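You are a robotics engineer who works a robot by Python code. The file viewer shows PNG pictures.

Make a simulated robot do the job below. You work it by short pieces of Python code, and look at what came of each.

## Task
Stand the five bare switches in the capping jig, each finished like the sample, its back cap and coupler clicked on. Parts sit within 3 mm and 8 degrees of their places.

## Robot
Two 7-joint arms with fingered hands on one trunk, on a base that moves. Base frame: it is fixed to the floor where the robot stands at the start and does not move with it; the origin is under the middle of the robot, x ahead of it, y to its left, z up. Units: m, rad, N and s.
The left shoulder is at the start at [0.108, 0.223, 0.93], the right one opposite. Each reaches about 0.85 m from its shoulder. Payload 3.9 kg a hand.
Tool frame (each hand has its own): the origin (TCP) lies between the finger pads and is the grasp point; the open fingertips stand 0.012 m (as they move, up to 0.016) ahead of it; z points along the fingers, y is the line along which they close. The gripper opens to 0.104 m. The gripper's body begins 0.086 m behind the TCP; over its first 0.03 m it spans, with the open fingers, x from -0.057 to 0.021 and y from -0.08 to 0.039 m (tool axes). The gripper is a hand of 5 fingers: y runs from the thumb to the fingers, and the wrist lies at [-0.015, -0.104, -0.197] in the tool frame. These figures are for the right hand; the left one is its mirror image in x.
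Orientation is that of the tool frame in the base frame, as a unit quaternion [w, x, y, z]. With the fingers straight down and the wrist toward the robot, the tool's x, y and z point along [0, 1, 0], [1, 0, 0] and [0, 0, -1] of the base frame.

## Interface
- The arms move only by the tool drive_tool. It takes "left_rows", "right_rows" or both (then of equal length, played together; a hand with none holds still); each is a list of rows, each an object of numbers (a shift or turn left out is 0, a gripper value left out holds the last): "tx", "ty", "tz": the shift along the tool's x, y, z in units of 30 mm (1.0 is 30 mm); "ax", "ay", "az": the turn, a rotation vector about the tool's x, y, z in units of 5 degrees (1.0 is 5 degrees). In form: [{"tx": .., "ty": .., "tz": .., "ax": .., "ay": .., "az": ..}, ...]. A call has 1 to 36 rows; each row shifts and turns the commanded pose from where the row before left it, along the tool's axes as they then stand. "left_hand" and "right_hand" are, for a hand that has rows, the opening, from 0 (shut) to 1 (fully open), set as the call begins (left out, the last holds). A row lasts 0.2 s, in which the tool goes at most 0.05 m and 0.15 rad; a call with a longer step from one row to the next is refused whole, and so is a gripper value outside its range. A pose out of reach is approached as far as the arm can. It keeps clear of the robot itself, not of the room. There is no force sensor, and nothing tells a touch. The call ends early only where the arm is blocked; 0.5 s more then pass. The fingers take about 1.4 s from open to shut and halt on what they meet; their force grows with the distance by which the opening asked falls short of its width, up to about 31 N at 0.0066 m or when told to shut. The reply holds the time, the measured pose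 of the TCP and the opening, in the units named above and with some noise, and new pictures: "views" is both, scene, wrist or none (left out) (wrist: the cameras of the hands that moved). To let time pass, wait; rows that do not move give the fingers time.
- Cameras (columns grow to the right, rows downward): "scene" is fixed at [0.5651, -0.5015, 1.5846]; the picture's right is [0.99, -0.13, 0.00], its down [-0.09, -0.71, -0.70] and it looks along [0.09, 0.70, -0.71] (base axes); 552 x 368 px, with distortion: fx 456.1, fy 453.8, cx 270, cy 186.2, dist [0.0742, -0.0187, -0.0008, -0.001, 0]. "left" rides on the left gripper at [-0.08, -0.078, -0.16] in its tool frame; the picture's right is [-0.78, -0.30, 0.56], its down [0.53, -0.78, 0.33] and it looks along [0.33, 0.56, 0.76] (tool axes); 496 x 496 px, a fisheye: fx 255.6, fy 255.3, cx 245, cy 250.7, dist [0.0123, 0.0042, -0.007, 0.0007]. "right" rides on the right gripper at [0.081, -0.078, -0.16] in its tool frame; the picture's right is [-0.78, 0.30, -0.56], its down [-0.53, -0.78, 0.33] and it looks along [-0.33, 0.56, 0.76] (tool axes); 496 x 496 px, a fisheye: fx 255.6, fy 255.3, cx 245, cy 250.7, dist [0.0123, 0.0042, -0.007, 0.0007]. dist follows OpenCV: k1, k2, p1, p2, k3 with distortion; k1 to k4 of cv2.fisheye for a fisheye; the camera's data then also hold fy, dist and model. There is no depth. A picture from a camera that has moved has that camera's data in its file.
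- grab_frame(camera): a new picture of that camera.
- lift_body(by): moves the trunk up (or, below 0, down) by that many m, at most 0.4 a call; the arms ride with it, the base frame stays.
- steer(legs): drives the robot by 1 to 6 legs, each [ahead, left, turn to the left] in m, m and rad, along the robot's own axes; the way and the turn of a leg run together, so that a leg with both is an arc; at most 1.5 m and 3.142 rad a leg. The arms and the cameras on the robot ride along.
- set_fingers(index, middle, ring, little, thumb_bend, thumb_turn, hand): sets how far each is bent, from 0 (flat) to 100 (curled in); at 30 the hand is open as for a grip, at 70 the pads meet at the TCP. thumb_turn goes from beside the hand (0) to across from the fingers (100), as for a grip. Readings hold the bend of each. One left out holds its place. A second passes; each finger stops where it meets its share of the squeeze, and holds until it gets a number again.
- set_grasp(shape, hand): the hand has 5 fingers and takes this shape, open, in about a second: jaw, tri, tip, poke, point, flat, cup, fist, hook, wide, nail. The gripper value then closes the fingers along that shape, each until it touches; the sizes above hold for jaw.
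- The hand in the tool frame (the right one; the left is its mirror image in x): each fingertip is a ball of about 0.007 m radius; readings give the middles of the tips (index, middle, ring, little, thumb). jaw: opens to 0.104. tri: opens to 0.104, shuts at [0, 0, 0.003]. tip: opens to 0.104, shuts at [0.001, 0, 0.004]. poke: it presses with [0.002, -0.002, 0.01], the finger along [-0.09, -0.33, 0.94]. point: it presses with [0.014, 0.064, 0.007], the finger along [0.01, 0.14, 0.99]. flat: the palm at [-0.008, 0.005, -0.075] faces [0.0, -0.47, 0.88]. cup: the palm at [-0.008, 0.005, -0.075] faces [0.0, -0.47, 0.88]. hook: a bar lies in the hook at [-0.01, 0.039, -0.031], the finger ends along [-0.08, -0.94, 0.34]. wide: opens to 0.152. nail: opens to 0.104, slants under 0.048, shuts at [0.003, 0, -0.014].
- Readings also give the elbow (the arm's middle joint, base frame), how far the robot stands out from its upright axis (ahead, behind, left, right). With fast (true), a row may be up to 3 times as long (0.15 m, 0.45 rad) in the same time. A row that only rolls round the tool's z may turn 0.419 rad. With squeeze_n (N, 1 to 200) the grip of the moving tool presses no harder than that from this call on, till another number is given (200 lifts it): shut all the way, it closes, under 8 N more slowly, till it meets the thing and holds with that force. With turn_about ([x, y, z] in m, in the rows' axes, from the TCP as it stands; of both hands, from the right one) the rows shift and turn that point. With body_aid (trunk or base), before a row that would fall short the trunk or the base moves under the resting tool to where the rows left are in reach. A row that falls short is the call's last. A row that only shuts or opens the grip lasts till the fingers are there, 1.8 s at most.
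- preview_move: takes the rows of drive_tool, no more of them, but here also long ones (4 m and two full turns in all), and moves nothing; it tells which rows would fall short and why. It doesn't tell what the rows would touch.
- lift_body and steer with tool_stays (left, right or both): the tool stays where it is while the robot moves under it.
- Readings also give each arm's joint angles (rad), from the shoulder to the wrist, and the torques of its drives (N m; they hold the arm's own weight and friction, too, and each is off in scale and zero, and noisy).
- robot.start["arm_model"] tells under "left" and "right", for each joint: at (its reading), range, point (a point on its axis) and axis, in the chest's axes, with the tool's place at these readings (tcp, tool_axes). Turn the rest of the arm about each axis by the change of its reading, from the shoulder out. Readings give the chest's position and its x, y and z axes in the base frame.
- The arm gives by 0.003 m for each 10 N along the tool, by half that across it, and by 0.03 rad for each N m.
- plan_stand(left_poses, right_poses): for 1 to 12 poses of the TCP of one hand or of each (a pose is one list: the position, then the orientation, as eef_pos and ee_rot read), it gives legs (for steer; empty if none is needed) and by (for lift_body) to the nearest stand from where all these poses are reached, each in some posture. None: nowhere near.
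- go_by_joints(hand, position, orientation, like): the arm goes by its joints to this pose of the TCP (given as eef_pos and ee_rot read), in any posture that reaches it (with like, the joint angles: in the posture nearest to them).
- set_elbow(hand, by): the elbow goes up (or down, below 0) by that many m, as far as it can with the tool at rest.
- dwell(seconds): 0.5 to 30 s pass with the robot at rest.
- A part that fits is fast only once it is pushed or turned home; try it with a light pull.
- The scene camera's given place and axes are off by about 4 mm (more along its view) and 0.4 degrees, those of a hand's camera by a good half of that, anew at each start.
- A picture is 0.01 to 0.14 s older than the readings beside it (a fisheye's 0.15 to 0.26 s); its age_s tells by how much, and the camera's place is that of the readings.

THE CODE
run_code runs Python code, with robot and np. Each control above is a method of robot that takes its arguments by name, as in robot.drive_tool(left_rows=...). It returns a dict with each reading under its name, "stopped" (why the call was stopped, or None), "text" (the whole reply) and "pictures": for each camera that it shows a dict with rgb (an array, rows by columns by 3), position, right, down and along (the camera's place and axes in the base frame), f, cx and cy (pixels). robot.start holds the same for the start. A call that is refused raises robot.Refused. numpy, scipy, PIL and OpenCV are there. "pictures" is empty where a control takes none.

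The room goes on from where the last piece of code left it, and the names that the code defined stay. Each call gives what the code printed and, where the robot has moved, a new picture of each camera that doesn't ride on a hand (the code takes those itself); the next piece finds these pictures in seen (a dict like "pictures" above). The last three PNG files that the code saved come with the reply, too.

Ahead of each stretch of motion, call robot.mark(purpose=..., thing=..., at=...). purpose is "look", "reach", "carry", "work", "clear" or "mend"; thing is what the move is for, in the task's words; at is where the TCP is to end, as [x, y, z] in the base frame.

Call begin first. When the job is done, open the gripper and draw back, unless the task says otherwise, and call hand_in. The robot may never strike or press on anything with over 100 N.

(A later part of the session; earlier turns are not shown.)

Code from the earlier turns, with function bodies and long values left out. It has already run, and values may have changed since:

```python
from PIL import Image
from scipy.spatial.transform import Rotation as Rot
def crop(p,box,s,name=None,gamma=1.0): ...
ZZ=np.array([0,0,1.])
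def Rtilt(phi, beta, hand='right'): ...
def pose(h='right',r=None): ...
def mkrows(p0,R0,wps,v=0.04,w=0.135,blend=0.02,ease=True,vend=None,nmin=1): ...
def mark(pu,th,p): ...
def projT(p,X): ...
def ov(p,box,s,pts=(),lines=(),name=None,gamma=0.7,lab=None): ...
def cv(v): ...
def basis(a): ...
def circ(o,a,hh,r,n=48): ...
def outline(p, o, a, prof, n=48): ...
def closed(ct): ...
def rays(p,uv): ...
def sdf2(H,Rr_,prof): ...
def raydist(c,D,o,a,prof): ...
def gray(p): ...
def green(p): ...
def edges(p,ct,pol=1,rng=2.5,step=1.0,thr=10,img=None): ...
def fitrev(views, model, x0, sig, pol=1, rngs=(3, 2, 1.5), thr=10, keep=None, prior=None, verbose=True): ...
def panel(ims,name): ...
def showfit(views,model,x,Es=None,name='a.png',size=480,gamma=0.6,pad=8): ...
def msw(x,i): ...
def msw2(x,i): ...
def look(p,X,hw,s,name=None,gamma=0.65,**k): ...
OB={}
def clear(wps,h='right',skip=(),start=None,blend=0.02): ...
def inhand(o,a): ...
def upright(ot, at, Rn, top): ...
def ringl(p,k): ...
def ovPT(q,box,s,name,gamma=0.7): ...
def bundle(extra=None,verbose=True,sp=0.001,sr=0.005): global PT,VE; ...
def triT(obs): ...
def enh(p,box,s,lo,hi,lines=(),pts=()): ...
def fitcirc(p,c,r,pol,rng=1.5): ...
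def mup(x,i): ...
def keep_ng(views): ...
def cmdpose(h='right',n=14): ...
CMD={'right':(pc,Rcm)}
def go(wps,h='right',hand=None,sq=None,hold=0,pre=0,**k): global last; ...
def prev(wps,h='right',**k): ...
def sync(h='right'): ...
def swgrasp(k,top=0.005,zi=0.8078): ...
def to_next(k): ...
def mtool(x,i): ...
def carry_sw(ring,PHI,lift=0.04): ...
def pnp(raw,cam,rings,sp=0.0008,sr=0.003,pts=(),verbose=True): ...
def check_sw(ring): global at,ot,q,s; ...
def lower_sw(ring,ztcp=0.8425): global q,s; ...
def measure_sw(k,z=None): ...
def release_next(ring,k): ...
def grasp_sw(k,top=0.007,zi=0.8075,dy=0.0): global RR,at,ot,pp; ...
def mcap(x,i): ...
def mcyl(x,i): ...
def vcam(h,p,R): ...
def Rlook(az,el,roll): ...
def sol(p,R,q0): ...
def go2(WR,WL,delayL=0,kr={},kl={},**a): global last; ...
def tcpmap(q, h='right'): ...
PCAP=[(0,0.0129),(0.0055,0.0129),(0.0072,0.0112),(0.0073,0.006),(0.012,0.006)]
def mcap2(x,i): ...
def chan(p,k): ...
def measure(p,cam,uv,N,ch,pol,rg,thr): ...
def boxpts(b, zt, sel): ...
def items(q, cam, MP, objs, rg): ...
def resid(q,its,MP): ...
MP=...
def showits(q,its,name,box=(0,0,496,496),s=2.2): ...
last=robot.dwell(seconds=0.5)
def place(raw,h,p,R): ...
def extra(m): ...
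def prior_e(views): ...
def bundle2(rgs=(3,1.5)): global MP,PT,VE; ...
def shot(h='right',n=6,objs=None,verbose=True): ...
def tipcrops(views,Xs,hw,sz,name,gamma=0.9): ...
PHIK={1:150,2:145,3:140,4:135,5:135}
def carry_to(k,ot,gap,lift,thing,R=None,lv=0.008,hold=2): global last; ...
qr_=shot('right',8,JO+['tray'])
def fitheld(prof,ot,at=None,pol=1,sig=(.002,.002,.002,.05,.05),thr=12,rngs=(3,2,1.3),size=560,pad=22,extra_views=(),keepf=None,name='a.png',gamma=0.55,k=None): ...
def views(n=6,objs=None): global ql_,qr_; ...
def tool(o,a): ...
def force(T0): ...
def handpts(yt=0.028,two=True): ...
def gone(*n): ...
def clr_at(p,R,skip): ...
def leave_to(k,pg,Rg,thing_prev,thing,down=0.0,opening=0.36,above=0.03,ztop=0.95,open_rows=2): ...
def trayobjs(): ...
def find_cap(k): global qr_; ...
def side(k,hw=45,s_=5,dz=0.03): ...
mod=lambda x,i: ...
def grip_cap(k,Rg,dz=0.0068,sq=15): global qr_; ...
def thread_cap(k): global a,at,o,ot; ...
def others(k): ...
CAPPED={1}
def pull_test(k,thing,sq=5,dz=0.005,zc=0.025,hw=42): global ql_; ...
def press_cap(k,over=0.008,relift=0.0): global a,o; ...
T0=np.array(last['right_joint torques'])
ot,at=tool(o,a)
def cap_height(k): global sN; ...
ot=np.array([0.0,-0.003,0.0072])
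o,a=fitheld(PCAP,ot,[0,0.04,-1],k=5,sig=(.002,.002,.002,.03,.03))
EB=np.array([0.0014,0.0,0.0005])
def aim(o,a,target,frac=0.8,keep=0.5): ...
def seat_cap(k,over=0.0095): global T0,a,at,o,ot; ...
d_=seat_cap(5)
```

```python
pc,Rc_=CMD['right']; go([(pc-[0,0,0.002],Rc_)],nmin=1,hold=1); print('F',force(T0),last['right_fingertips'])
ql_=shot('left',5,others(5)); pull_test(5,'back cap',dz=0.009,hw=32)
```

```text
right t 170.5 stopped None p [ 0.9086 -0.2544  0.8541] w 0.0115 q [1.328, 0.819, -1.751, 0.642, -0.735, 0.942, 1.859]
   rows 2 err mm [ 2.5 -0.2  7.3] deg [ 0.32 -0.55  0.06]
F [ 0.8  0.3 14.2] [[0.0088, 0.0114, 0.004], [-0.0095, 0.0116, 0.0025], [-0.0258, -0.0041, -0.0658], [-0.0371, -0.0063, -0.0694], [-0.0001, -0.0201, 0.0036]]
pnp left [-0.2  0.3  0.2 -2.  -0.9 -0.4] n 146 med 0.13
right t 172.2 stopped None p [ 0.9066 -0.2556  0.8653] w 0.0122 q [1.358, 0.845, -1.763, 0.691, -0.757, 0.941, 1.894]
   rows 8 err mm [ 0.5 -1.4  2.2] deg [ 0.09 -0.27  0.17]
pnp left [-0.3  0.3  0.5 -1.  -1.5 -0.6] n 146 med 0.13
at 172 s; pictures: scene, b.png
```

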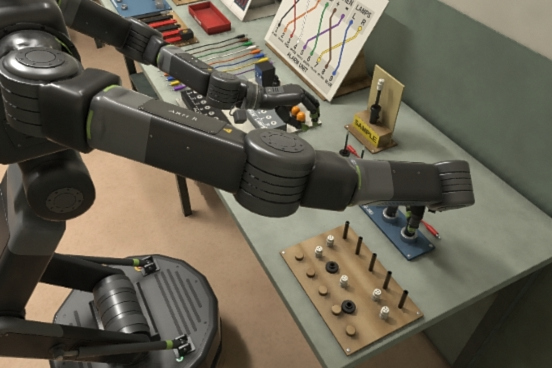

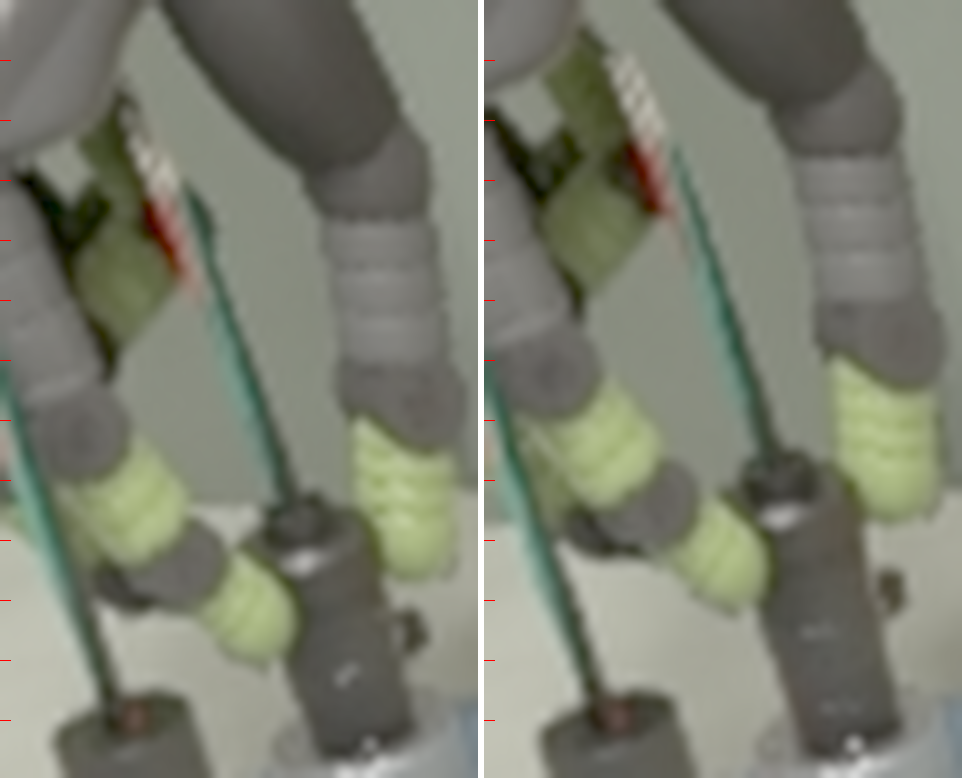

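```python
import inspect
CAPPED.add(5); JO=others(0)
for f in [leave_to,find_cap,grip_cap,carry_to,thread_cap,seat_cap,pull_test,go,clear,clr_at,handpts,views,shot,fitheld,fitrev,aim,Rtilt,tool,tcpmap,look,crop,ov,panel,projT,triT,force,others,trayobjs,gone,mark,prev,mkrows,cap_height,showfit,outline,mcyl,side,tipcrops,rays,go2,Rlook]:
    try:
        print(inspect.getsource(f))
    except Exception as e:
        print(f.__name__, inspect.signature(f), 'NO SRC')
```

```text
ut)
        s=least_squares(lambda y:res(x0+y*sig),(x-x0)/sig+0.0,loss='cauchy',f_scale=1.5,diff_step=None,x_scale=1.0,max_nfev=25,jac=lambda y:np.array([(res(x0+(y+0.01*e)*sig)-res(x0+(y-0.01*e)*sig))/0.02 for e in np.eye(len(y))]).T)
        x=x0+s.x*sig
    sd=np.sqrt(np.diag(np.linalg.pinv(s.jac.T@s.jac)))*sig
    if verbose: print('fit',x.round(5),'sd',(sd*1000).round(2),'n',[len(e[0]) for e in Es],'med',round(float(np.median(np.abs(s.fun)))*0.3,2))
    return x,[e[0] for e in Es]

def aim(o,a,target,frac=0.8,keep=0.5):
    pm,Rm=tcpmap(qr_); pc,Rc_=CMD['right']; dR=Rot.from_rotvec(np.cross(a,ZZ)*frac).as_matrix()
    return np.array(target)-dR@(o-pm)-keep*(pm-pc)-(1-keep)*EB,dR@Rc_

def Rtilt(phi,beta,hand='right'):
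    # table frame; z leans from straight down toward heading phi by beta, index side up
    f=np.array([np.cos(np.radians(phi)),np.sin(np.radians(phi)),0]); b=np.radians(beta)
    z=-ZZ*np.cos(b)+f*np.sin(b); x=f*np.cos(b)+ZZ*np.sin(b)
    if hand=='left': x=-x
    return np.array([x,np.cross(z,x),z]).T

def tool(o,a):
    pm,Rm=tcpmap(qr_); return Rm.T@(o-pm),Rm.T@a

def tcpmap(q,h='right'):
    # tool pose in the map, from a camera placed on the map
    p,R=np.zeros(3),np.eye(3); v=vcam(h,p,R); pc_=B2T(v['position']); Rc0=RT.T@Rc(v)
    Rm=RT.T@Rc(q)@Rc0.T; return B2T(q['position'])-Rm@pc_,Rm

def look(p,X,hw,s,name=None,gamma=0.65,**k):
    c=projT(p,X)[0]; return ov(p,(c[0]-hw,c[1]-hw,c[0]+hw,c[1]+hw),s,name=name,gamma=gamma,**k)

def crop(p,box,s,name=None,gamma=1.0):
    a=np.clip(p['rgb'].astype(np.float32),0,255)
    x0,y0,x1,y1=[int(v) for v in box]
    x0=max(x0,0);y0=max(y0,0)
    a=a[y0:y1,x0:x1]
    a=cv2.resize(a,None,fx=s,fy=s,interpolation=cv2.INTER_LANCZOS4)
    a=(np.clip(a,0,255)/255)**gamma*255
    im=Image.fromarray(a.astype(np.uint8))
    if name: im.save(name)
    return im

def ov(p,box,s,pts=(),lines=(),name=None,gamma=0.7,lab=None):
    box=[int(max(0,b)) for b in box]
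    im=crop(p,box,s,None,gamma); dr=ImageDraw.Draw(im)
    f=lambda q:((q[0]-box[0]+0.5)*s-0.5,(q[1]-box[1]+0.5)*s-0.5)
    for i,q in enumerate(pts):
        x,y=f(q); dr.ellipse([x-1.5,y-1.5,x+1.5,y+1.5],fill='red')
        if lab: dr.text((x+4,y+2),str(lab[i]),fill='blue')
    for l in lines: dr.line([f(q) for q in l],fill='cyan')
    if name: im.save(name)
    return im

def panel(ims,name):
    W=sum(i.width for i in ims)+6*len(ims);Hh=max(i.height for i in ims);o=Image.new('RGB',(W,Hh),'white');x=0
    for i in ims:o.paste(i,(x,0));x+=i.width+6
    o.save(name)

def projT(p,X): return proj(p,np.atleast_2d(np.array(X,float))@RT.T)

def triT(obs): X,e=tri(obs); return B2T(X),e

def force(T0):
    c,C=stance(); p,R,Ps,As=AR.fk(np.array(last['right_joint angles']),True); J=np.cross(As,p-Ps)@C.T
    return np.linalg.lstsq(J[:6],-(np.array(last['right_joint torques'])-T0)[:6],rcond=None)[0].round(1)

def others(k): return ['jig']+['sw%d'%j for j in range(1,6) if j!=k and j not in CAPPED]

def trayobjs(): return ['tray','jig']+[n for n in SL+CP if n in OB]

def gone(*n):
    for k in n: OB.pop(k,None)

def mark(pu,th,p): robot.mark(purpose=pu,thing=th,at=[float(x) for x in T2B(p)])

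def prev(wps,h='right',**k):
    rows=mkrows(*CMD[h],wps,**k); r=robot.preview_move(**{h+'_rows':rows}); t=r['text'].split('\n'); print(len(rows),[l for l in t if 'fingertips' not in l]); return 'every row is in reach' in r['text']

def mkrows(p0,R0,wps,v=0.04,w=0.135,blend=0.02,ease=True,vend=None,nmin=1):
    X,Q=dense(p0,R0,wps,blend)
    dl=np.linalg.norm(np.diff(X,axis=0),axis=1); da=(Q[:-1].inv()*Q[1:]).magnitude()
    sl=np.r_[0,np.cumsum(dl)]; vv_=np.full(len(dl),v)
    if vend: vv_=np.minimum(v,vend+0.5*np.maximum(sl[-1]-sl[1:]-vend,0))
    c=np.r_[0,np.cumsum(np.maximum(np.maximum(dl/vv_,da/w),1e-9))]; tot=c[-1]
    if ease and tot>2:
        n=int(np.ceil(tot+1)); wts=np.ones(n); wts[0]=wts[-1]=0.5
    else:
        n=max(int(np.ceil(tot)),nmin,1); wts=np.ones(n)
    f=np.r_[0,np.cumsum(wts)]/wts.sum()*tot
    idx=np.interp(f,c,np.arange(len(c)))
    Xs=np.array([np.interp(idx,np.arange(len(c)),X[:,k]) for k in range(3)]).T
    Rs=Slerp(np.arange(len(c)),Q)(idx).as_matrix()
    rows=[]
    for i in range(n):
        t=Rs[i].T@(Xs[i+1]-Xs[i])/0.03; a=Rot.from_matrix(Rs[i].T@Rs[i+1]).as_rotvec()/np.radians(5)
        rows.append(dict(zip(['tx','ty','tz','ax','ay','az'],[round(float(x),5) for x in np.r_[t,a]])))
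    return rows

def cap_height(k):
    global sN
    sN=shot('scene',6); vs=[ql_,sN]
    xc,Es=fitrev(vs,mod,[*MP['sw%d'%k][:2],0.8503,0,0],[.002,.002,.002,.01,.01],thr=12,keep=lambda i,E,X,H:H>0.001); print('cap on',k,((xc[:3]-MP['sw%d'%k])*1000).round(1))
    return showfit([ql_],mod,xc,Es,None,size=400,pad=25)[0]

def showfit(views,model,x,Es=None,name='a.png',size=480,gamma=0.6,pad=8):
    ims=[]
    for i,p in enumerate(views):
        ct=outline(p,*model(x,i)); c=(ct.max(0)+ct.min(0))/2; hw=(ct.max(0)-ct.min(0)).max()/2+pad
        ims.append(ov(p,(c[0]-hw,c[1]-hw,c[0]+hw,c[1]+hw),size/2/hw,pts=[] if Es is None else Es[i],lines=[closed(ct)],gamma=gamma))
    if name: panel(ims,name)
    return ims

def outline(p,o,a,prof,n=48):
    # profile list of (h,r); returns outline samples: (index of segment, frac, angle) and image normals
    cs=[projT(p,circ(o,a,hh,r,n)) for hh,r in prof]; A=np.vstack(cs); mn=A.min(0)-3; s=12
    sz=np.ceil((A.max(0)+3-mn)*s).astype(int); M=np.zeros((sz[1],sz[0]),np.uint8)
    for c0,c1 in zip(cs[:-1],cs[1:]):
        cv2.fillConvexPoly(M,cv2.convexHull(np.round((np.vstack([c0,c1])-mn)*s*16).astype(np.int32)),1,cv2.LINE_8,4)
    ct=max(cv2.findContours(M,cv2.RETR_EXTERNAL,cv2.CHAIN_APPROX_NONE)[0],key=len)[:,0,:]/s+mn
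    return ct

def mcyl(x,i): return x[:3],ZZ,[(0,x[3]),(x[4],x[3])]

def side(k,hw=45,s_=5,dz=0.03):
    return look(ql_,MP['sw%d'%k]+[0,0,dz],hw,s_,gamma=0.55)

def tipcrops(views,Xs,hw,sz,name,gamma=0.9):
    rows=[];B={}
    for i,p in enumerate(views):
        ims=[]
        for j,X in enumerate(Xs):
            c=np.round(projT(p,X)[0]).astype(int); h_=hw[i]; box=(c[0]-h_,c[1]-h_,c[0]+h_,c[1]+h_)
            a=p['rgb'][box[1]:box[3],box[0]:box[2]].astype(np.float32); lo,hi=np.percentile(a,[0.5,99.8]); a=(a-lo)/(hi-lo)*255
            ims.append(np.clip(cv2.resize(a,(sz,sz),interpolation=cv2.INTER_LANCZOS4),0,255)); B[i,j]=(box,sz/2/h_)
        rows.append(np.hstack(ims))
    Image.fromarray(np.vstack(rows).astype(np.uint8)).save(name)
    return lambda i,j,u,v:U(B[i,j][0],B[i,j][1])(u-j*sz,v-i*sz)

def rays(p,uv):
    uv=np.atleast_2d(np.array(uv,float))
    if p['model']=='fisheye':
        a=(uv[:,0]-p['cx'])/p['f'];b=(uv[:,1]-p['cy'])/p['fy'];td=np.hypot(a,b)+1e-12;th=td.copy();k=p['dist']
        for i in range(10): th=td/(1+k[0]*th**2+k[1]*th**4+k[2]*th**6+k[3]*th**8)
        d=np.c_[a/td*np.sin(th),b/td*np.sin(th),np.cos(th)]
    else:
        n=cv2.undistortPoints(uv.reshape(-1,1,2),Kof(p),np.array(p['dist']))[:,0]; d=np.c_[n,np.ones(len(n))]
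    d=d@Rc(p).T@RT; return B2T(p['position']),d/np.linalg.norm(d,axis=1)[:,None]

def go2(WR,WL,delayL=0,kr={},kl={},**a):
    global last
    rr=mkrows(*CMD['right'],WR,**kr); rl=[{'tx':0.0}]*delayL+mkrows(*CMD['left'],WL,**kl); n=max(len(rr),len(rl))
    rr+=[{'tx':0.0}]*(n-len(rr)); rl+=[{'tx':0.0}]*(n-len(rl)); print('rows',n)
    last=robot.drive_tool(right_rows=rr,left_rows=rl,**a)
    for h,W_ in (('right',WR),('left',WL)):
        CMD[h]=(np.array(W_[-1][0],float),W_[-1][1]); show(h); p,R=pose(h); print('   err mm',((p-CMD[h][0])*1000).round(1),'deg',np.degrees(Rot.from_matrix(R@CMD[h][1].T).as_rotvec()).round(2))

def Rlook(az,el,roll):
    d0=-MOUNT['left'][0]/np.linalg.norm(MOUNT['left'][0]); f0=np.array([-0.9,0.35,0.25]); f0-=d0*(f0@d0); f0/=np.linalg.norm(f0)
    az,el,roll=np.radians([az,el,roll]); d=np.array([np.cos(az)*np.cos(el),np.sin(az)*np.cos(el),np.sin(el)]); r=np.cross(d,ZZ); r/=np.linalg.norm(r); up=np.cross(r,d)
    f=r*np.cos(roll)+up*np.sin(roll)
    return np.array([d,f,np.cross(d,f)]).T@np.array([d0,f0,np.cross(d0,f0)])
at 172 s; pictures: none, as the robot has not moved
```

```python
sN=shot('scene',8); views(4)
look(sN,[0.74,-0.285,0.81],75,7,'a.png',gamma=0.7)
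panel([Image.fromarray(np.clip(q['rgb'],0,255).astype(np.uint8)).resize((744,744),Image.LANCZOS) for q in (qr_,ql_)],'b.png')
look(sN,[1.044,0.065,0.87],45,9,'c.png',gamma=0.7)
print(last['text'][:1500]); print(OB)
```

```text
pnp right [-0.1 -0.8  0.7 -1.  -1.5  1.3] n 198 med 0.18
pnp left [-0.3  0.3  0.5 -0.9 -1.5 -0.5] n 147 med 0.15
t: 172.2
left_eef_pos: [0.781, 0.3716, 0.8978]
left_ee_rot: [0.253, 0.669, 0.673, 0.187]
left_gripper_width: 0.0113
left_shape: jaw
left_bend: [67.0, 66.0, 66.0, 66.0, 66.0, 100.0]
left_fingertips: [[-0.0054, 0.012, 0.0043], [0.0109, 0.0127, 0.0045], [0.0273, 0.013, -0.0001], [0.0431, 0.0151, -0.0129], [0.0001, -0.0128, 0.0031]]
left_joint angles: [0.84, 0.229, -1.368, 1.581, -0.349, -0.897, 1.424]
left_joint torques: [19.19, -1.39, 6.55, 4.8, -0.76, 0.34, 0.02]
left_elbow: [0.3824, 0.6308, 1.0031]
right_eef_pos: [0.9394, 0.0696, 0.8653]
right_ee_rot: [-0.008, 0.215, 0.976, -0.013]
right_gripper_width: 0.0122
right_shape: tri
right_bend: [65.0, 65.0, 100.0, 100.0, 63.0, 100.0]
right_fingertips: [[0.0088, 0.0114, 0.004], [-0.0079, 0.0128, 0.0044], [-0.0249, -0.0055, -0.0662], [-0.0371, -0.0063, -0.0694], [0.0011, -0.0215, 0.0048]]
right_joint angles: [1.358, 0.845, -1.763, 0.691, -0.757, 0.941, 1.894]
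right_joint torques: [17.35, 2.27, 4.84, -0.88, 0.58, -0.02, 0.0]
right_elbow: [0.627, -0.0596, 1.1664]
right joints allow a turn about the tool's z of: [0.524, -0.175]
trunk travel left (down, up): [-0.335, 0.057]
robot x, y, heading: [0.2419, 0.2802, 0.365]
stands out: [0.64, 0.344, 0.341, 0.587]
chest position: [0.2207, 0.2706, 1.2219]
chest axes: [[0.9352, 0.3538, -0.0146], [-0.3538, 0.9353, 0.0019], [0.0143, 0.0033, 0.9999]]
{'sl1': (np.float64(0.7881877770097239), np.float64(-0.19353640956305454), 0.004, 0.858), 'co1': (np.float64(0.749745750181149), np.float64(-0.19381928949432076), 0.008, 0.83), 'ring1': (np.float64(0.907398824246185), np.float64(-0.007444027707356936), 0.018, 0.823), 'sl2': (np.float64(0.7878585052853827), np.float64(-0.2395235127158141), 0.004, 0.858), 'co2': (np.float64(0.71349058404144), np.float64(-0.20672929633157494), 0.008, 0.83), 'ring2': (np.float64(0.9071370161752695), np.float64(-0.06917064024692682), 0.018, 0.823), 'sl3': (np.float64(0.7877730926578934), np.float64(-0.28569876063662725), 0.004, 0.858), 'co3': (np.float64(0.7194955173492232), np.float64(-0.2885891742445543), 0.008, 0.83), 'ring3': (np.float64(0.9057278953290487), np.float64(-0.132081325610161), 0.018, 0.823), 'sl4': (np.float64(0.7872137730645693), np.float64(-0.33176774578393664), 0.004, 0.858), 'co4': (np.float64(0.7579164329215823), np.float64(-0.3421587273265444), 0.008, 0.83), 'ring4': (np.float64(0.9055981485687605), np.float64(-0.1946239217583877), 0.018, 0.823), 'sl5': (np.float64(0.7868795232569422), np.float64(-0.3779273241438604), 0.004, 0.858), 'co5': (np.float64(0.7476101130336326), np.float64(-0.3785599526044049), 0.008, 0.83), 'ring5': (np.float64(0.9046322770667476), np.float64(-0.25588275789363374), 0.018, 0.823), 'sample': (1.05, 0.065, 0.075, 1.0),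 'lamps': (0.905, 0.235, 0.035, 0.85), 'grey': (0.815, 0.215, 0.05, 0.835), 'w1': (np.float64(0.9080290255816332), np.float64(-0.006747295101568364), 0.003, 0.927), 'sw1': (np.float64(0.9080290255816332), np.float64(-0.006747295101568364), 0.013, 0.858), 'w2': (np.float64(0.9072922806000334), np.float64(-0.0692390872199547), 0.003, 0.927), 'sw2': (np.float64(0.9072922806000334), np.float64(-0.0692390872199547), 0.013, 0.858), 'w3': (np.float64(0.9080123628902642), np.float64(-0.1312401946553349), 0.003, 0.927), 'sw3': (np.float64(0.9080123628902642), np.float64(-0.1312401946553349), 0.013, 0.858), 'w4': (np.float64(0.9071617220807411), np.float64(-0.19403909512432466), 0.003, 0.927), 'sw4': (np.float64(0.9071617220807411), np.float64(-0.19403909512432466), 0.013, 0.858), 'w5': (np.float64(0.9069651169784656), np.float64(-0.25560405247288204), 0.003, 0.927), 'sw5': (np.float64(0.9069651169784656), np.float64(-0.25560405247288204), 0.013, 0.858), 'peg1': (0.676, -0.1927, 0.0085, 0.8145), 'cap2': (np.float64(0.721030972538165), np.float64(-0.24600463910613884), 0.013, np.float64(0.8127616554258384)), 'col2': (np.float64(0.721030972538165), np.float64(-0.24600463910613884), 0.006, np.float64(0.8177616554258385)), 'peg2': (0.6757000000000001, -0.23870000000000002, 0.0085, 0.8145), 'peg3': (0.6754, -0.2847, 0.0085, 0.8145), 'cap4': (np.float64(0.6995134816527185), np.float64(-0.3348879181583962), 0.013, np.float64(0.8128437360284907)), 'col4': (np.float64(0.6995134816527185), np.float64(-0.3348879181583962), 0.006, np.float64(0.8178437360284907)), 'peg4': (0.6751, -0.3307, 0.0085, 0.8145), 'peg5': (0.6748000000000001, -0.37670000000000003, 0.0085, 0.8145)}
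at 172 s; pictures: a.png, b.png, c.png
```

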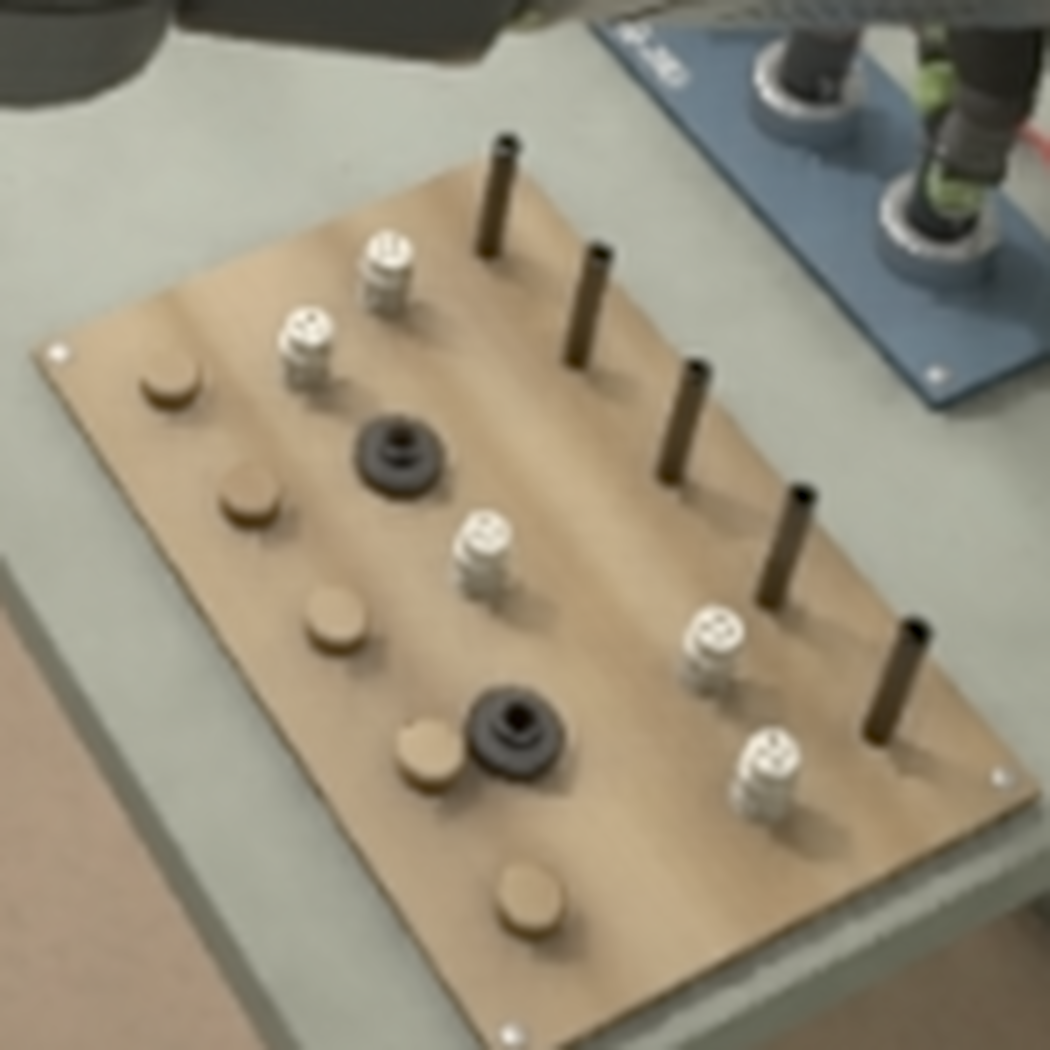

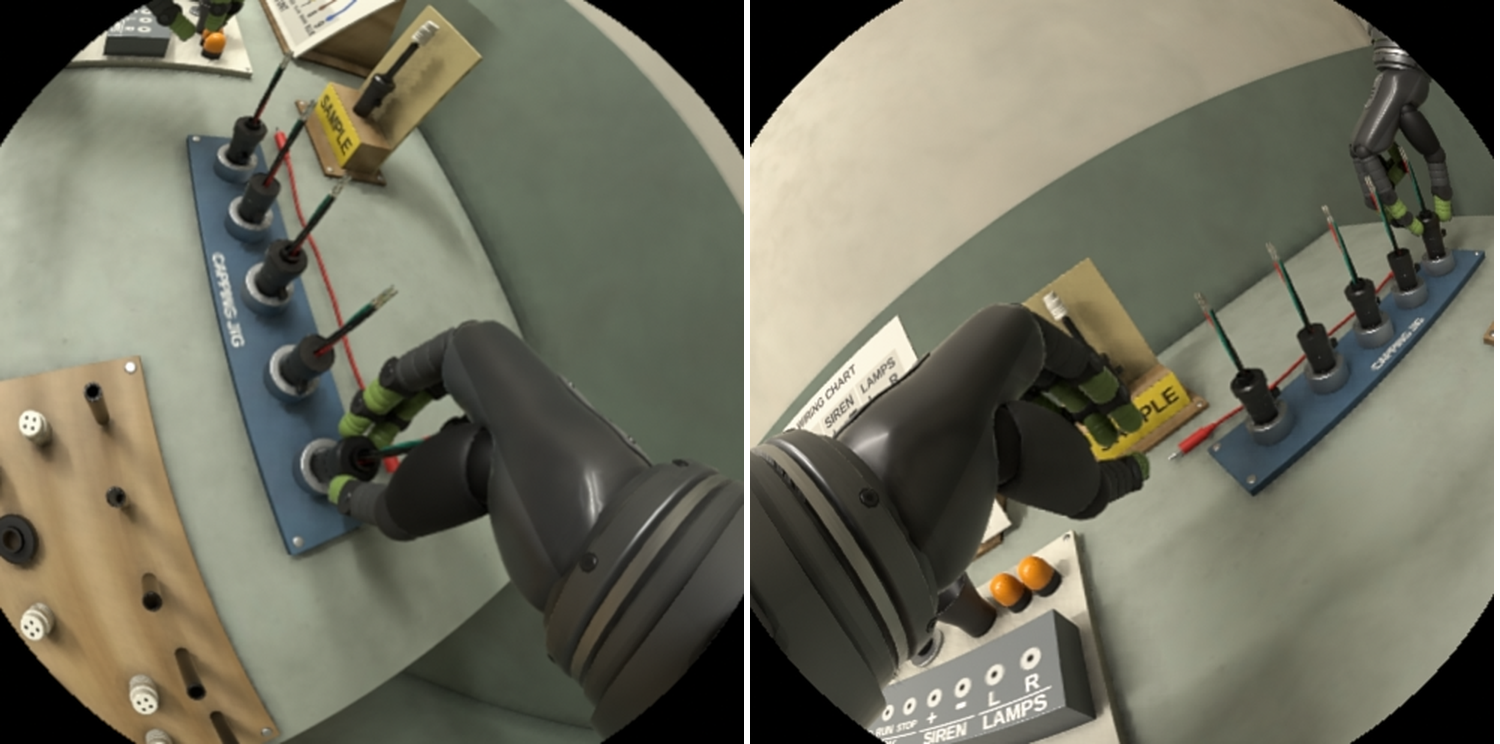

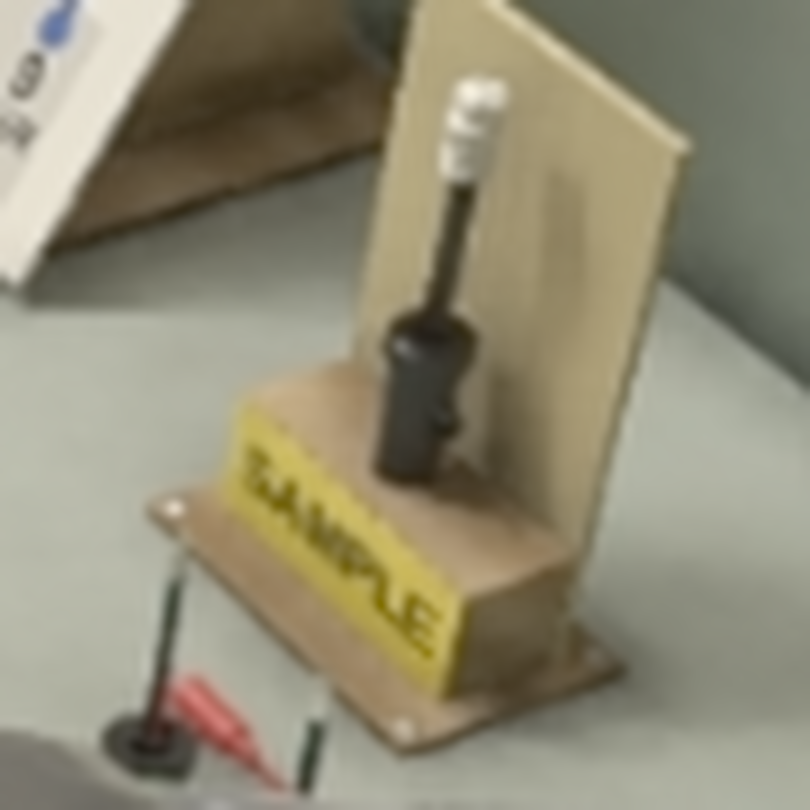

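```python
HP=handpts(0.025)
for k in (2,4):
    for phi in (110,115,120,125,130,135,140,150):
        R=Rtilt(phi,0); pg=MP['cap%d'%k]+[0,0,0.0115]-R[:,1]*0.001
        print(k,phi,clr_at(pg,R,('cap%d'%k,'col%d'%k)))
for k in (2,4):
    R=Rtilt(PHIK[k],0); print(k,clr_at(MP['sw%d'%k]+[0,0,0.006],R,('w%d'%k,'sw%d'%k)))
```

```text
2 110 {'table': 5, 'peg2': 8, 'sl2': 13, 'co1': 15, 'peg3': 16}
2 115 {'table': 5, 'peg2': 10, 'co1': 13, 'sl2': 14, 'peg3': 15}
2 120 {'table': 5, 'co1': 11, 'peg2': 12, 'peg3': 14, 'co2': 15}
2 125 {'table': 5, 'co1': 9, 'co2': 12, 'peg3': 13, 'peg2': 15}
2 130 {'table': 5, 'co1': 8, 'co2': 10, 'peg3': 13, 'co3': 14}
2 135 {'table': 5, 'co1': 8, 'co2': 8, 'co3': 11, 'peg3': 13}
2 140 {'table': 5, 'co2': 6, 'co3': 8, 'co1': 8, 'peg3': 13}
2 150 {'co2': 0, 'co3': 1, 'table': 5, 'co1': 10, 'sl2': 11}
4 110 {'peg4': -4, 'table': 5, 'co4': 9, 'co3': 10, 'peg5': 15}
4 115 {'peg4': -1, 'table': 5, 'co3': 8, 'co4': 10, 'peg5': 12}
4 120 {'peg4': 1, 'co3': 5, 'table': 5, 'peg5': 10, 'co4': 12}
4 125 {'peg4': 3, 'co3': 3, 'table': 5, 'peg5': 8, 'co4': 15}
4 130 {'co3': 1, 'peg4': 5, 'table': 5, 'peg5': 6, 'co4': 17}
4 135 {'co3': 0, 'peg5': 4, 'table': 5, 'peg4': 7, 'co4': 17}
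4 140 {'co3': -1, 'peg5': 3, 'table': 5, 'peg4': 9, 'co4': 16}
4 150 {'co3': 0, 'peg5': 2, 'table': 5, 'peg4': 13, 'co4': 15}
2 {'sw1': 13, 'w3': 15, 'w1': 15, 'sw3': 20, 'ring2': 27}
4 {'sw3': 17, 'w5': 17, 'w3': 22, 'sw5': 24, 'ring4': 26}
at 172 s; pictures: none, as the robot has not moved
```

```python
Rg=Rtilt(125,0); pg=MP['cap2']+[0,0,0.0115]
leave_to(5,pg,Rg,'back cap','back cap',down=0.007,opening=0.35,above=0.018)
x,im=find_cap(2); im.save('a.png'); print(last['right_fingertips'])
ql_=shot('left',6,JO); side(5,35,8,0.02).save('b.png')
```

```text
right t 172.9 stopped None p [ 0.907  -0.2545  0.8555] w 0.0122 q [1.339, 0.831, -1.756, 0.665, -0.749, 0.941, 1.874]
   rows 2 err mm [ 0.9 -0.4 -0.6] deg [ 0.09 -0.27  0.17]
{'w5': 10, 'co2': 13, 'co1': 14, 'cap2': 15, 'col2': 17}
10 ['every row is in reach']
right t 174.6 stopped None p [ 0.9075 -0.2548  0.8565] w 0.0357 q [1.339, 0.829, -1.756, 0.663, -0.749, 0.942, 1.874]
   rows 2 err mm [ 1.4 -0.7  0.4] deg [ 0.15 -0.17  0.17]
right t 178.1 stopped None p [ 0.7222 -0.2455  0.8368] w 0.0356 q [1.408, 1.456, -1.99, 1.676, -1.136, 0.419, 2.37]
   rows 14 err mm [1.1 0.5 1.5] deg [0.32 0.04 0.22]
pnp right [-0.8  0.4  0.8 -2.2 -2.1 -0.4] n 261 med 0.18
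map-cmd [0.5 0.3 0.1]
fit [ 0.721  -0.246   0.8058] sd [0.1  0.06 0.15] n [89] med 0.16
was [ 0.721  -0.246   0.8058]
[[0.009, 0.0263, 0.0043], [-0.0089, 0.025, 0.004], [-0.025, -0.0067, -0.0565], [-0.0363, -0.0079, -0.0623], [0.0002, -0.026, 0.003]]
pnp left [-0.2  0.3  0.9 -1.2 -1.5 -0.4] n 147 med 0.14
at 178 s; pictures: scene, a.png, b.png
```

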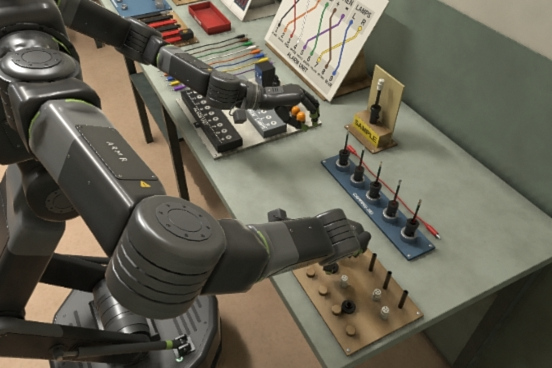

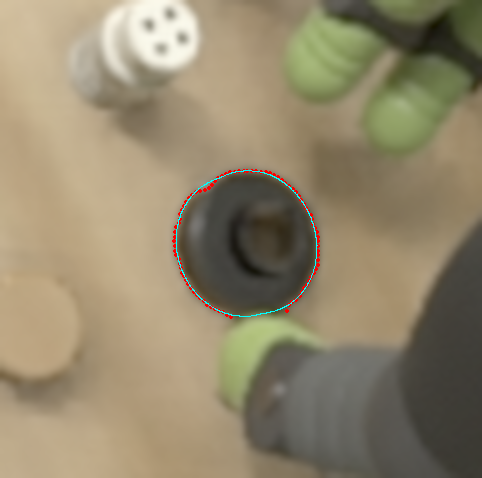

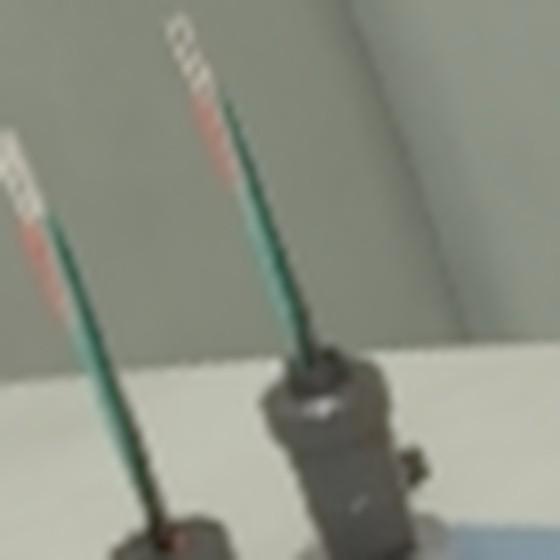

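```python
def grip_flat(k,Rg,z=0.8158,sq=10):
    global qr_
    pg=np.r_[MP['cap%d'%k][:2],z]+Rg[:,1]*0.0005-[0.0005,0.0003,0]
    mark('reach','back cap',pg); go([(pg,Rg)],v=0.010,vend=0.005); go([],hand=0.0,sq=sq,hold=3); print(last['right_fingertips'])
    gone('cap%d'%k,'col%d'%k)
    qr_=shot('right',4,trayobjs()); pm,Rm=tcpmap(qr_); print('tcp map',pm)
    x,Es=fitrev([qr_],mcap2,MP['cap%d'%k],[.002,.002,.0003],thr=12,rngs=(2.5,1.5),keep=keep_ng([qr_])); ot=Rm.T@(x-pm); print('in tool',ot)
    showfit([qr_],mcap2,x,Es,'b.png',size=520,pad=25); return ot
ot=grip_flat(2,Rg)
look(shot('scene',6),MP['cap2'],30,10,'a.png')
```

```text
right t 179.1 stopped None p [ 0.723  -0.2462  0.8188] w 0.0358 q [1.36, 1.424, -1.991, 1.642, -1.073, 0.374, 2.306]
   rows 4 err mm [ 2.  -0.2  3. ] deg [ 0.25 -0.05  0.11]
right t 180.8 stopped None p [ 0.7231 -0.2466  0.8192] w 0.0184 q [1.36, 1.424, -1.991, 1.641, -1.073, 0.375, 2.304]
   rows 3 err mm [ 2.1 -0.6  3.4] deg [ 0.25 -0.05  0.11]
[[0.0083, 0.0152, 0.0039], [-0.0087, 0.0154, 0.0043], [-0.0248, -0.0076, -0.0597], [-0.0361, -0.0079, -0.0661], [0.0001, -0.0182, 0.0029]]
pnp right [-0.3 -0.5  0.4 -0.8 -2.8 -0.3] n 260 med 0.2
tcp map [ 0.7228 -0.2459  0.8186]
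fit [ 0.7217 -0.2453  0.8064] sd [0.43 0.11 0.74] n [49] med 0.14
in tool [ 0.0011 -0.0006  0.0122]
at 181 s; pictures: scene, b.png, a.png
```

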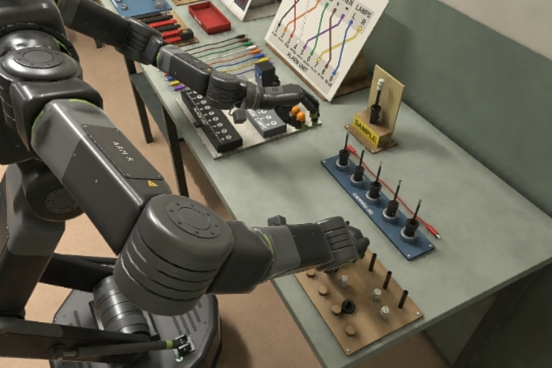

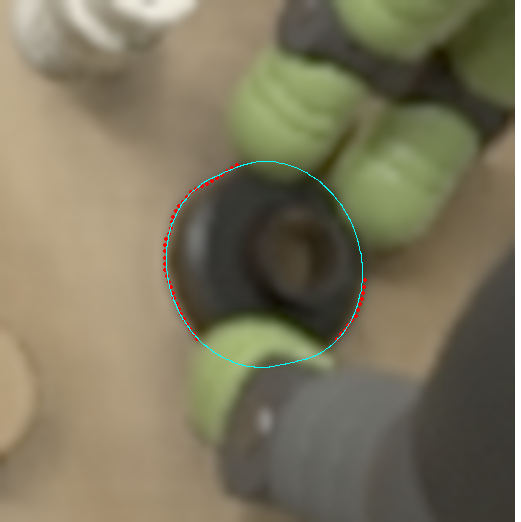

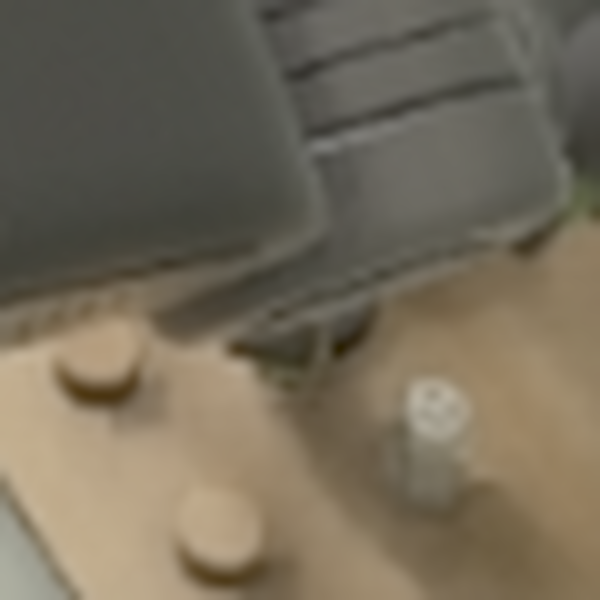

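```python
pc,Rc_=CMD['right']; R=Rtilt(PHIK[2],0)
mark('carry','back cap',np.r_[MP['sw2'][:2],0.943]); go([(pc+[0,0,0.018],Rc_)],v=0.007,hold=1); print(last['right_fingertips'])
qr_=shot('right',4,trayobjs()); pm,Rm=tcpmap(qr_)
x,Es=fitrev([qr_],mcap2,pm+Rm@ot,[.002,.002,.001],thr=12,rngs=(2.5,1.5),keep=keep_ng([qr_])); print('in tool',Rm.T@(x-pm))
showfit([qr_],mcap2,x,Es,'b.png',size=520,pad=25)
```

```text
right t 182.2 stopped None p [ 0.7228 -0.2461  0.835 ] w 0.014 q [1.398, 1.452, -1.981, 1.674, -1.134, 0.419, 2.367]
   rows 5 err mm [ 1.9 -0.1  1.2] deg [0.07 0.09 0.11]
[[0.0074, 0.0128, 0.0026], [-0.009, 0.0117, 0.0045], [-0.0248, -0.0051, -0.0641], [-0.0357, -0.0057, -0.0694], [0.0003, -0.0126, 0.0019]]
pnp right [ 0.1  0.1  0.1  1.3 -2.2  0.2] n 266 med 0.19
fit [ 0.7228 -0.2454  0.8228] sd [0.6  0.13 0.93] n [20] med 0.18
in tool [0.0002 0.0003 0.012 ]
at 182 s; pictures: scene, b.png
```

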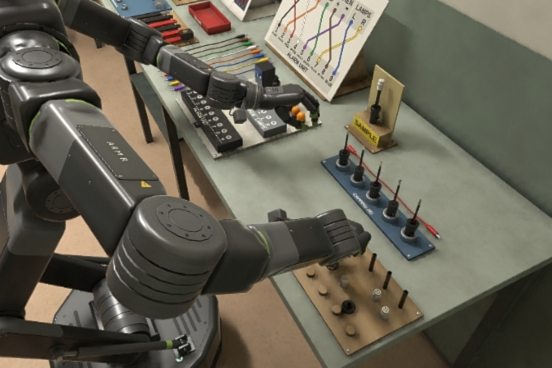

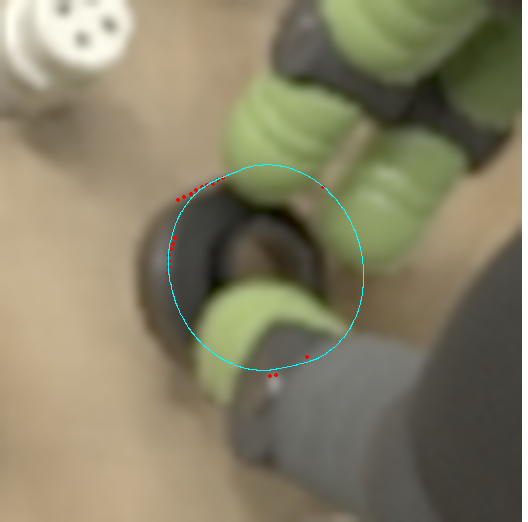

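```python
qr_=shot('right',8,trayobjs()); pm,Rm=tcpmap(qr_); sN=shot('scene',8); ql_=shot('left',6,JO)
c1=outline(qr_,MP['cap2'],ZZ,PCAP); c2=outline(qr_,pm+Rm@[0.002,0,0.016],ZZ,PCAP)
c=projT(qr_,pm)[0]
i1=ov(qr_,(c[0]-60,c[1]-45,c[0]+40,c[1]+55),7,lines=[closed(c1)],gamma=0.55); i2=ov(qr_,(c[0]-60,c[1]-45,c[0]+40,c[1]+55),7,lines=[closed(c2)],gamma=0.55)
panel([i1,i2],'a.png')
look(sN,MP['cap2'],30,10,'b.png')
print(last['right_fingertips'],last['right_gripper_width'])
```

```text
pnp right [ 0.2  0.1  0.1  1.5 -2.4  0.2] n 266 med 0.2
pnp left [-0.7 -0.3 -0.1  1.2 -0.6 -1.7] n 147 med 0.15
[[0.0074, 0.0128, 0.0026], [-0.009, 0.0117, 0.0045], [-0.0248, -0.0051, -0.0641], [-0.0357, -0.0057, -0.0694], [0.0003, -0.0126, 0.0019]] 0.014
at 182 s; pictures: a.png, b.png
```

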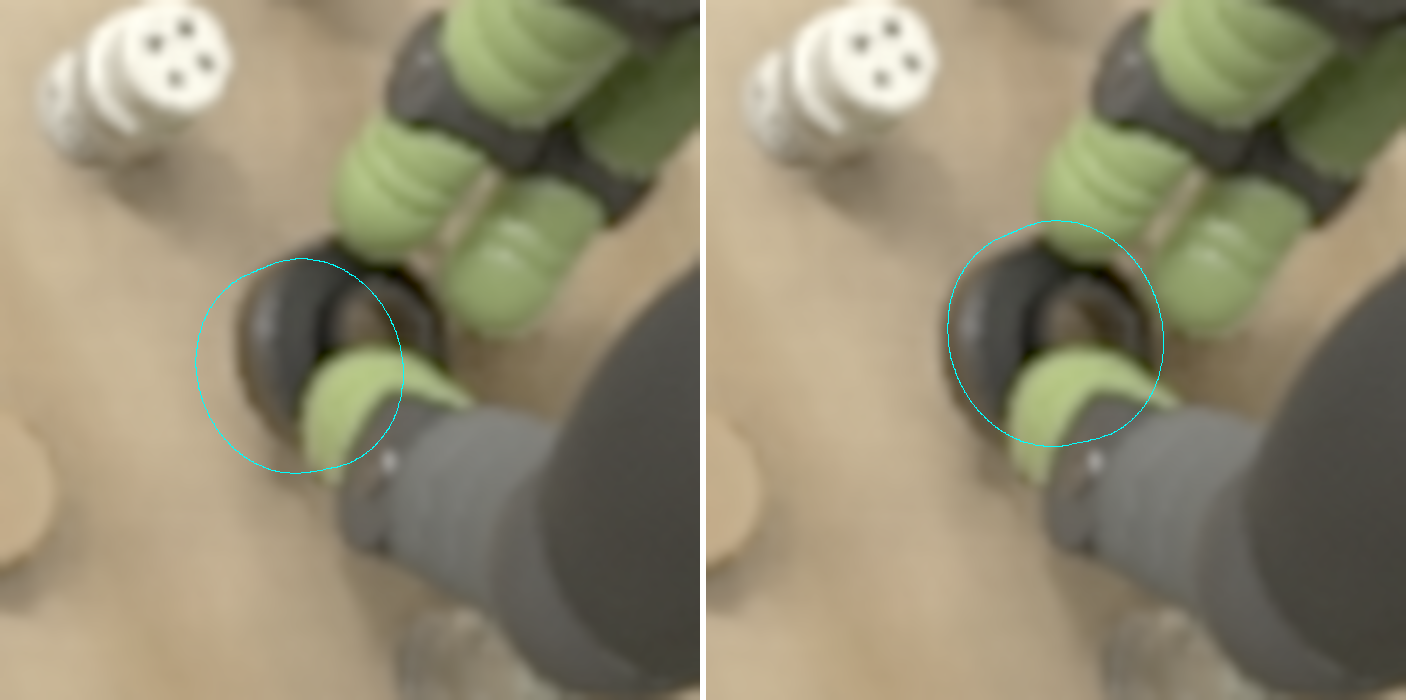

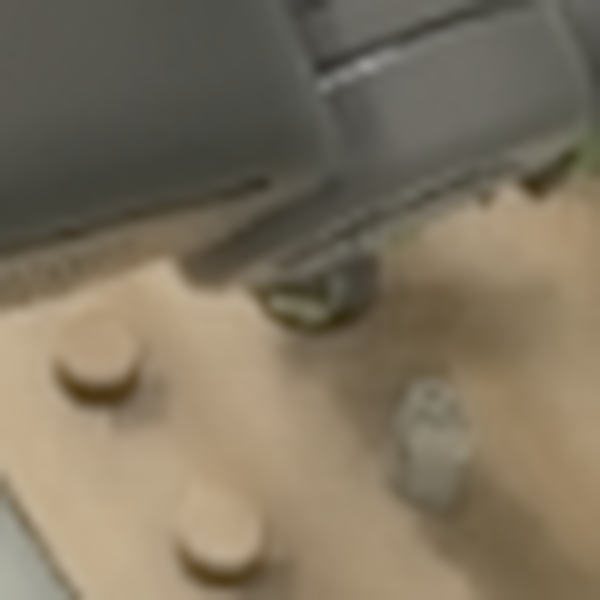

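```python
pc,Rc_=CMD['right']; p=np.r_[pc[:2],0.8200]
mark('mend','back cap',p); go([(p,Rc_)],v=0.007,vend=0.004); print(last['right_fingertips'])
go([],hand=0.35,hold=2); print(last['right_fingertips'])
x,im=find_cap(2); im.save('a.png')
```

```text
right t 183.5 stopped None p [ 0.7228 -0.2471  0.8232] w 0.0154 q [1.417, 1.426, -2.049, 1.644, -1.058, 0.377, 2.297]
   rows 4 err mm [ 1.8 -1.1  3.2] deg [0.16 0.02 0.11]
[[0.0074, 0.0128, 0.0026], [-0.009, 0.0117, 0.0045], [-0.0248, -0.0051, -0.0641], [-0.0357, -0.0057, -0.0694], [0.0003, -0.0126, 0.0019]]
right t 185.0 stopped None p [ 0.724  -0.2465  0.8235] w 0.0386 q [1.421, 1.424, -2.049, 1.642, -1.063, 0.379, 2.302]
   rows 2 err mm [ 3.1 -0.5  3.5] deg [0.16 0.02 0.33]
[[0.0085, 0.0245, 0.0041], [-0.0088, 0.0246, 0.0045], [-0.025, -0.0068, -0.055], [-0.036, -0.0083, -0.0614], [-0.0004, -0.0294, 0.0026]]
pnp right [ 0.2 -0.4  0.  -1.6 -1.2  2.5] n 268 med 0.19
map-cmd [ 3.  -0.4  3.5]
fit [ 0.7185 -0.2472  0.8058] sd [5.08 1.37 0.1 ] n [4] med 0.26
was [ 0.721  -0.246   0.8058]
at 185 s; pictures: scene, a.png
```

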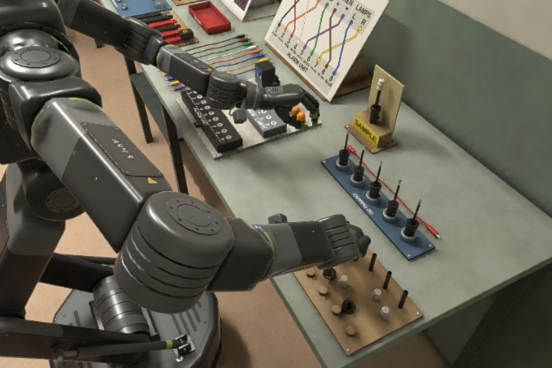

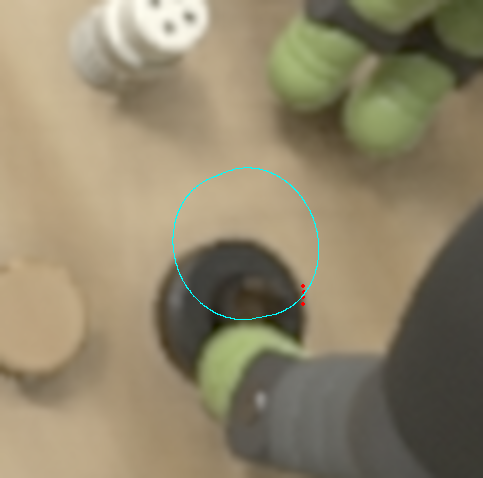

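```python
MP['cap2']=MP['cap2']-Rg[:,1]*0.012+Rg[:,0]*0.000
x,Es=fitrev([qr_],mcap2,MP['cap2'],[.003,.003,.0001],thr=15,rngs=(5,3,1.5),keep=keep_ng([qr_])); showfit([qr_],mcap2,x,Es,'a.png',size=480,pad=35)
MP['cap2']=x.copy()
for phi in (115,120,125,130,135):
    R=Rtilt(phi,0); print(phi,clr_at(MP['cap2']+[0,0,0.0115],R,()))
```

```text
fit [ 0.7077 -0.2557  0.8084] sd [0.27 0.08 0.49] n [84] med 0.1
115 {'peg3': 2, 'table': 8, 'peg2': 12, 'co2': 16, 'co3': 21}
120 {'peg3': 1, 'table': 8, 'co2': 13, 'peg2': 14, 'co3': 22}
125 {'peg3': 0, 'table': 8, 'co2': 10, 'peg2': 17, 'co3': 21}
130 {'peg3': -1, 'co2': 7, 'table': 8, 'peg2': 19, 'co3': 19}
135 {'peg3': -1, 'co2': 5, 'table': 8, 'co3': 17, 'peg2': 21}
at 185 s; pictures: a.png
```

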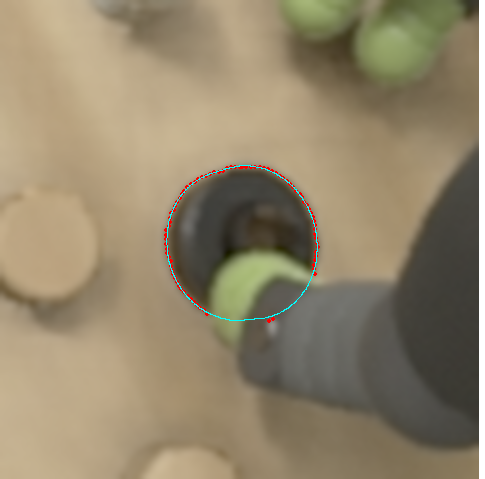

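```python
c,D=rays(qr_,projT(qr_,x+[0,0,0.003])); t=(0.8088-c[2])/D[0,2]; X=c+D[0]*t; print(X)
MP['cap2']=np.r_[X[:2],0.8058]
for phi in (95,100,105,110,115,120):
    R=Rtilt(phi,0); pg=MP['cap2']+[0,0,0.0108]; print(phi,clr_at(pg,R,()))
    pc,Rc_=CMD['right']; prev([(pc+[0,0,0.014],Rc_),(pg+[0,0,0.018],R),(pg,R)])
```

```text
[ 0.709  -0.2562  0.8088]
95 {'peg2': 3, 'table': 5, 'peg3': 9, 'co3': 14, 'sl2': 26}
6 ['every row is in reach']
100 {'table': 5, 'peg2': 6, 'peg3': 7, 'co3': 15, 'co2': 24}
5 ['every row is in reach']
105 {'table': 5, 'peg3': 5, 'peg2': 8, 'co3': 16, 'co2': 22}
5 ['every row is in reach']
110 {'peg3': 3, 'table': 5, 'peg2': 10, 'co3': 17, 'co2': 20}
4 ['every row is in reach']
115 {'peg3': 1, 'table': 5, 'peg2': 13, 'co2': 17, 'co3': 19}
2 ['every row is in reach']
120 {'peg3': 0, 'table': 5, 'co2': 14, 'peg2': 15, 'co3': 20}
2 ['every row is in reach']
at 185 s; pictures: scene
```

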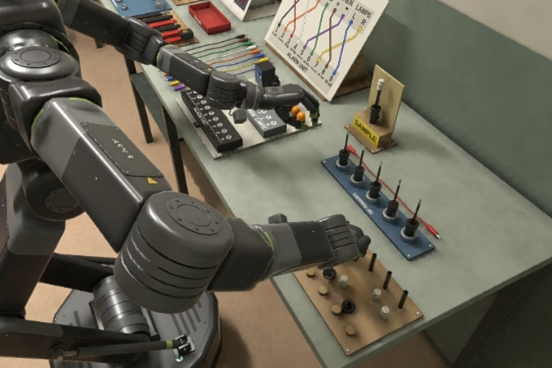

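```python
Rg=Rtilt(102,0); pc,Rc_=CMD['right']; pg=MP['cap2']+[0,0,0.0108]
mark('mend','back cap',pg); go([(pc+[0.001,0,0.013],Rc_),(pg+[0,0,0.016],Rg),(pg+[0,0,0.011],Rg)],v=0.012,w=0.11,blend=0.004,hold=2)
x,im=find_cap(2); im.save('a.png'); print(last['right_fingertips'])
```

```text
right t 189.5 stopped None p [ 0.7094 -0.257   0.8284] w 0.0358 q [-0.248, 0.862, 0.246, 1.833, -2.143, 1.026, 2.967]
   rows 8 err mm [ 0.3 -0.8  0.8] deg [ 0.09  0.08 -0.13]
pnp right [ 1.6 -0.7 -0.5  2.5 -3.   2.4] n 269 med 0.16
map-cmd [ 1.3 -0.6  2. ]
fit [ 0.7091 -0.2537  0.8071] sd [0.21 0.14 0.39] n [100] med 0.08
was [ 0.709  -0.2562  0.8058]
[[0.0085, 0.0245, 0.0041], [-0.0088, 0.0246, 0.0045], [-0.025, -0.0068, -0.055], [-0.036, -0.0083, -0.0614], [-0.0007, -0.0261, 0.0032]]
at 190 s; pictures: scene, a.png
```

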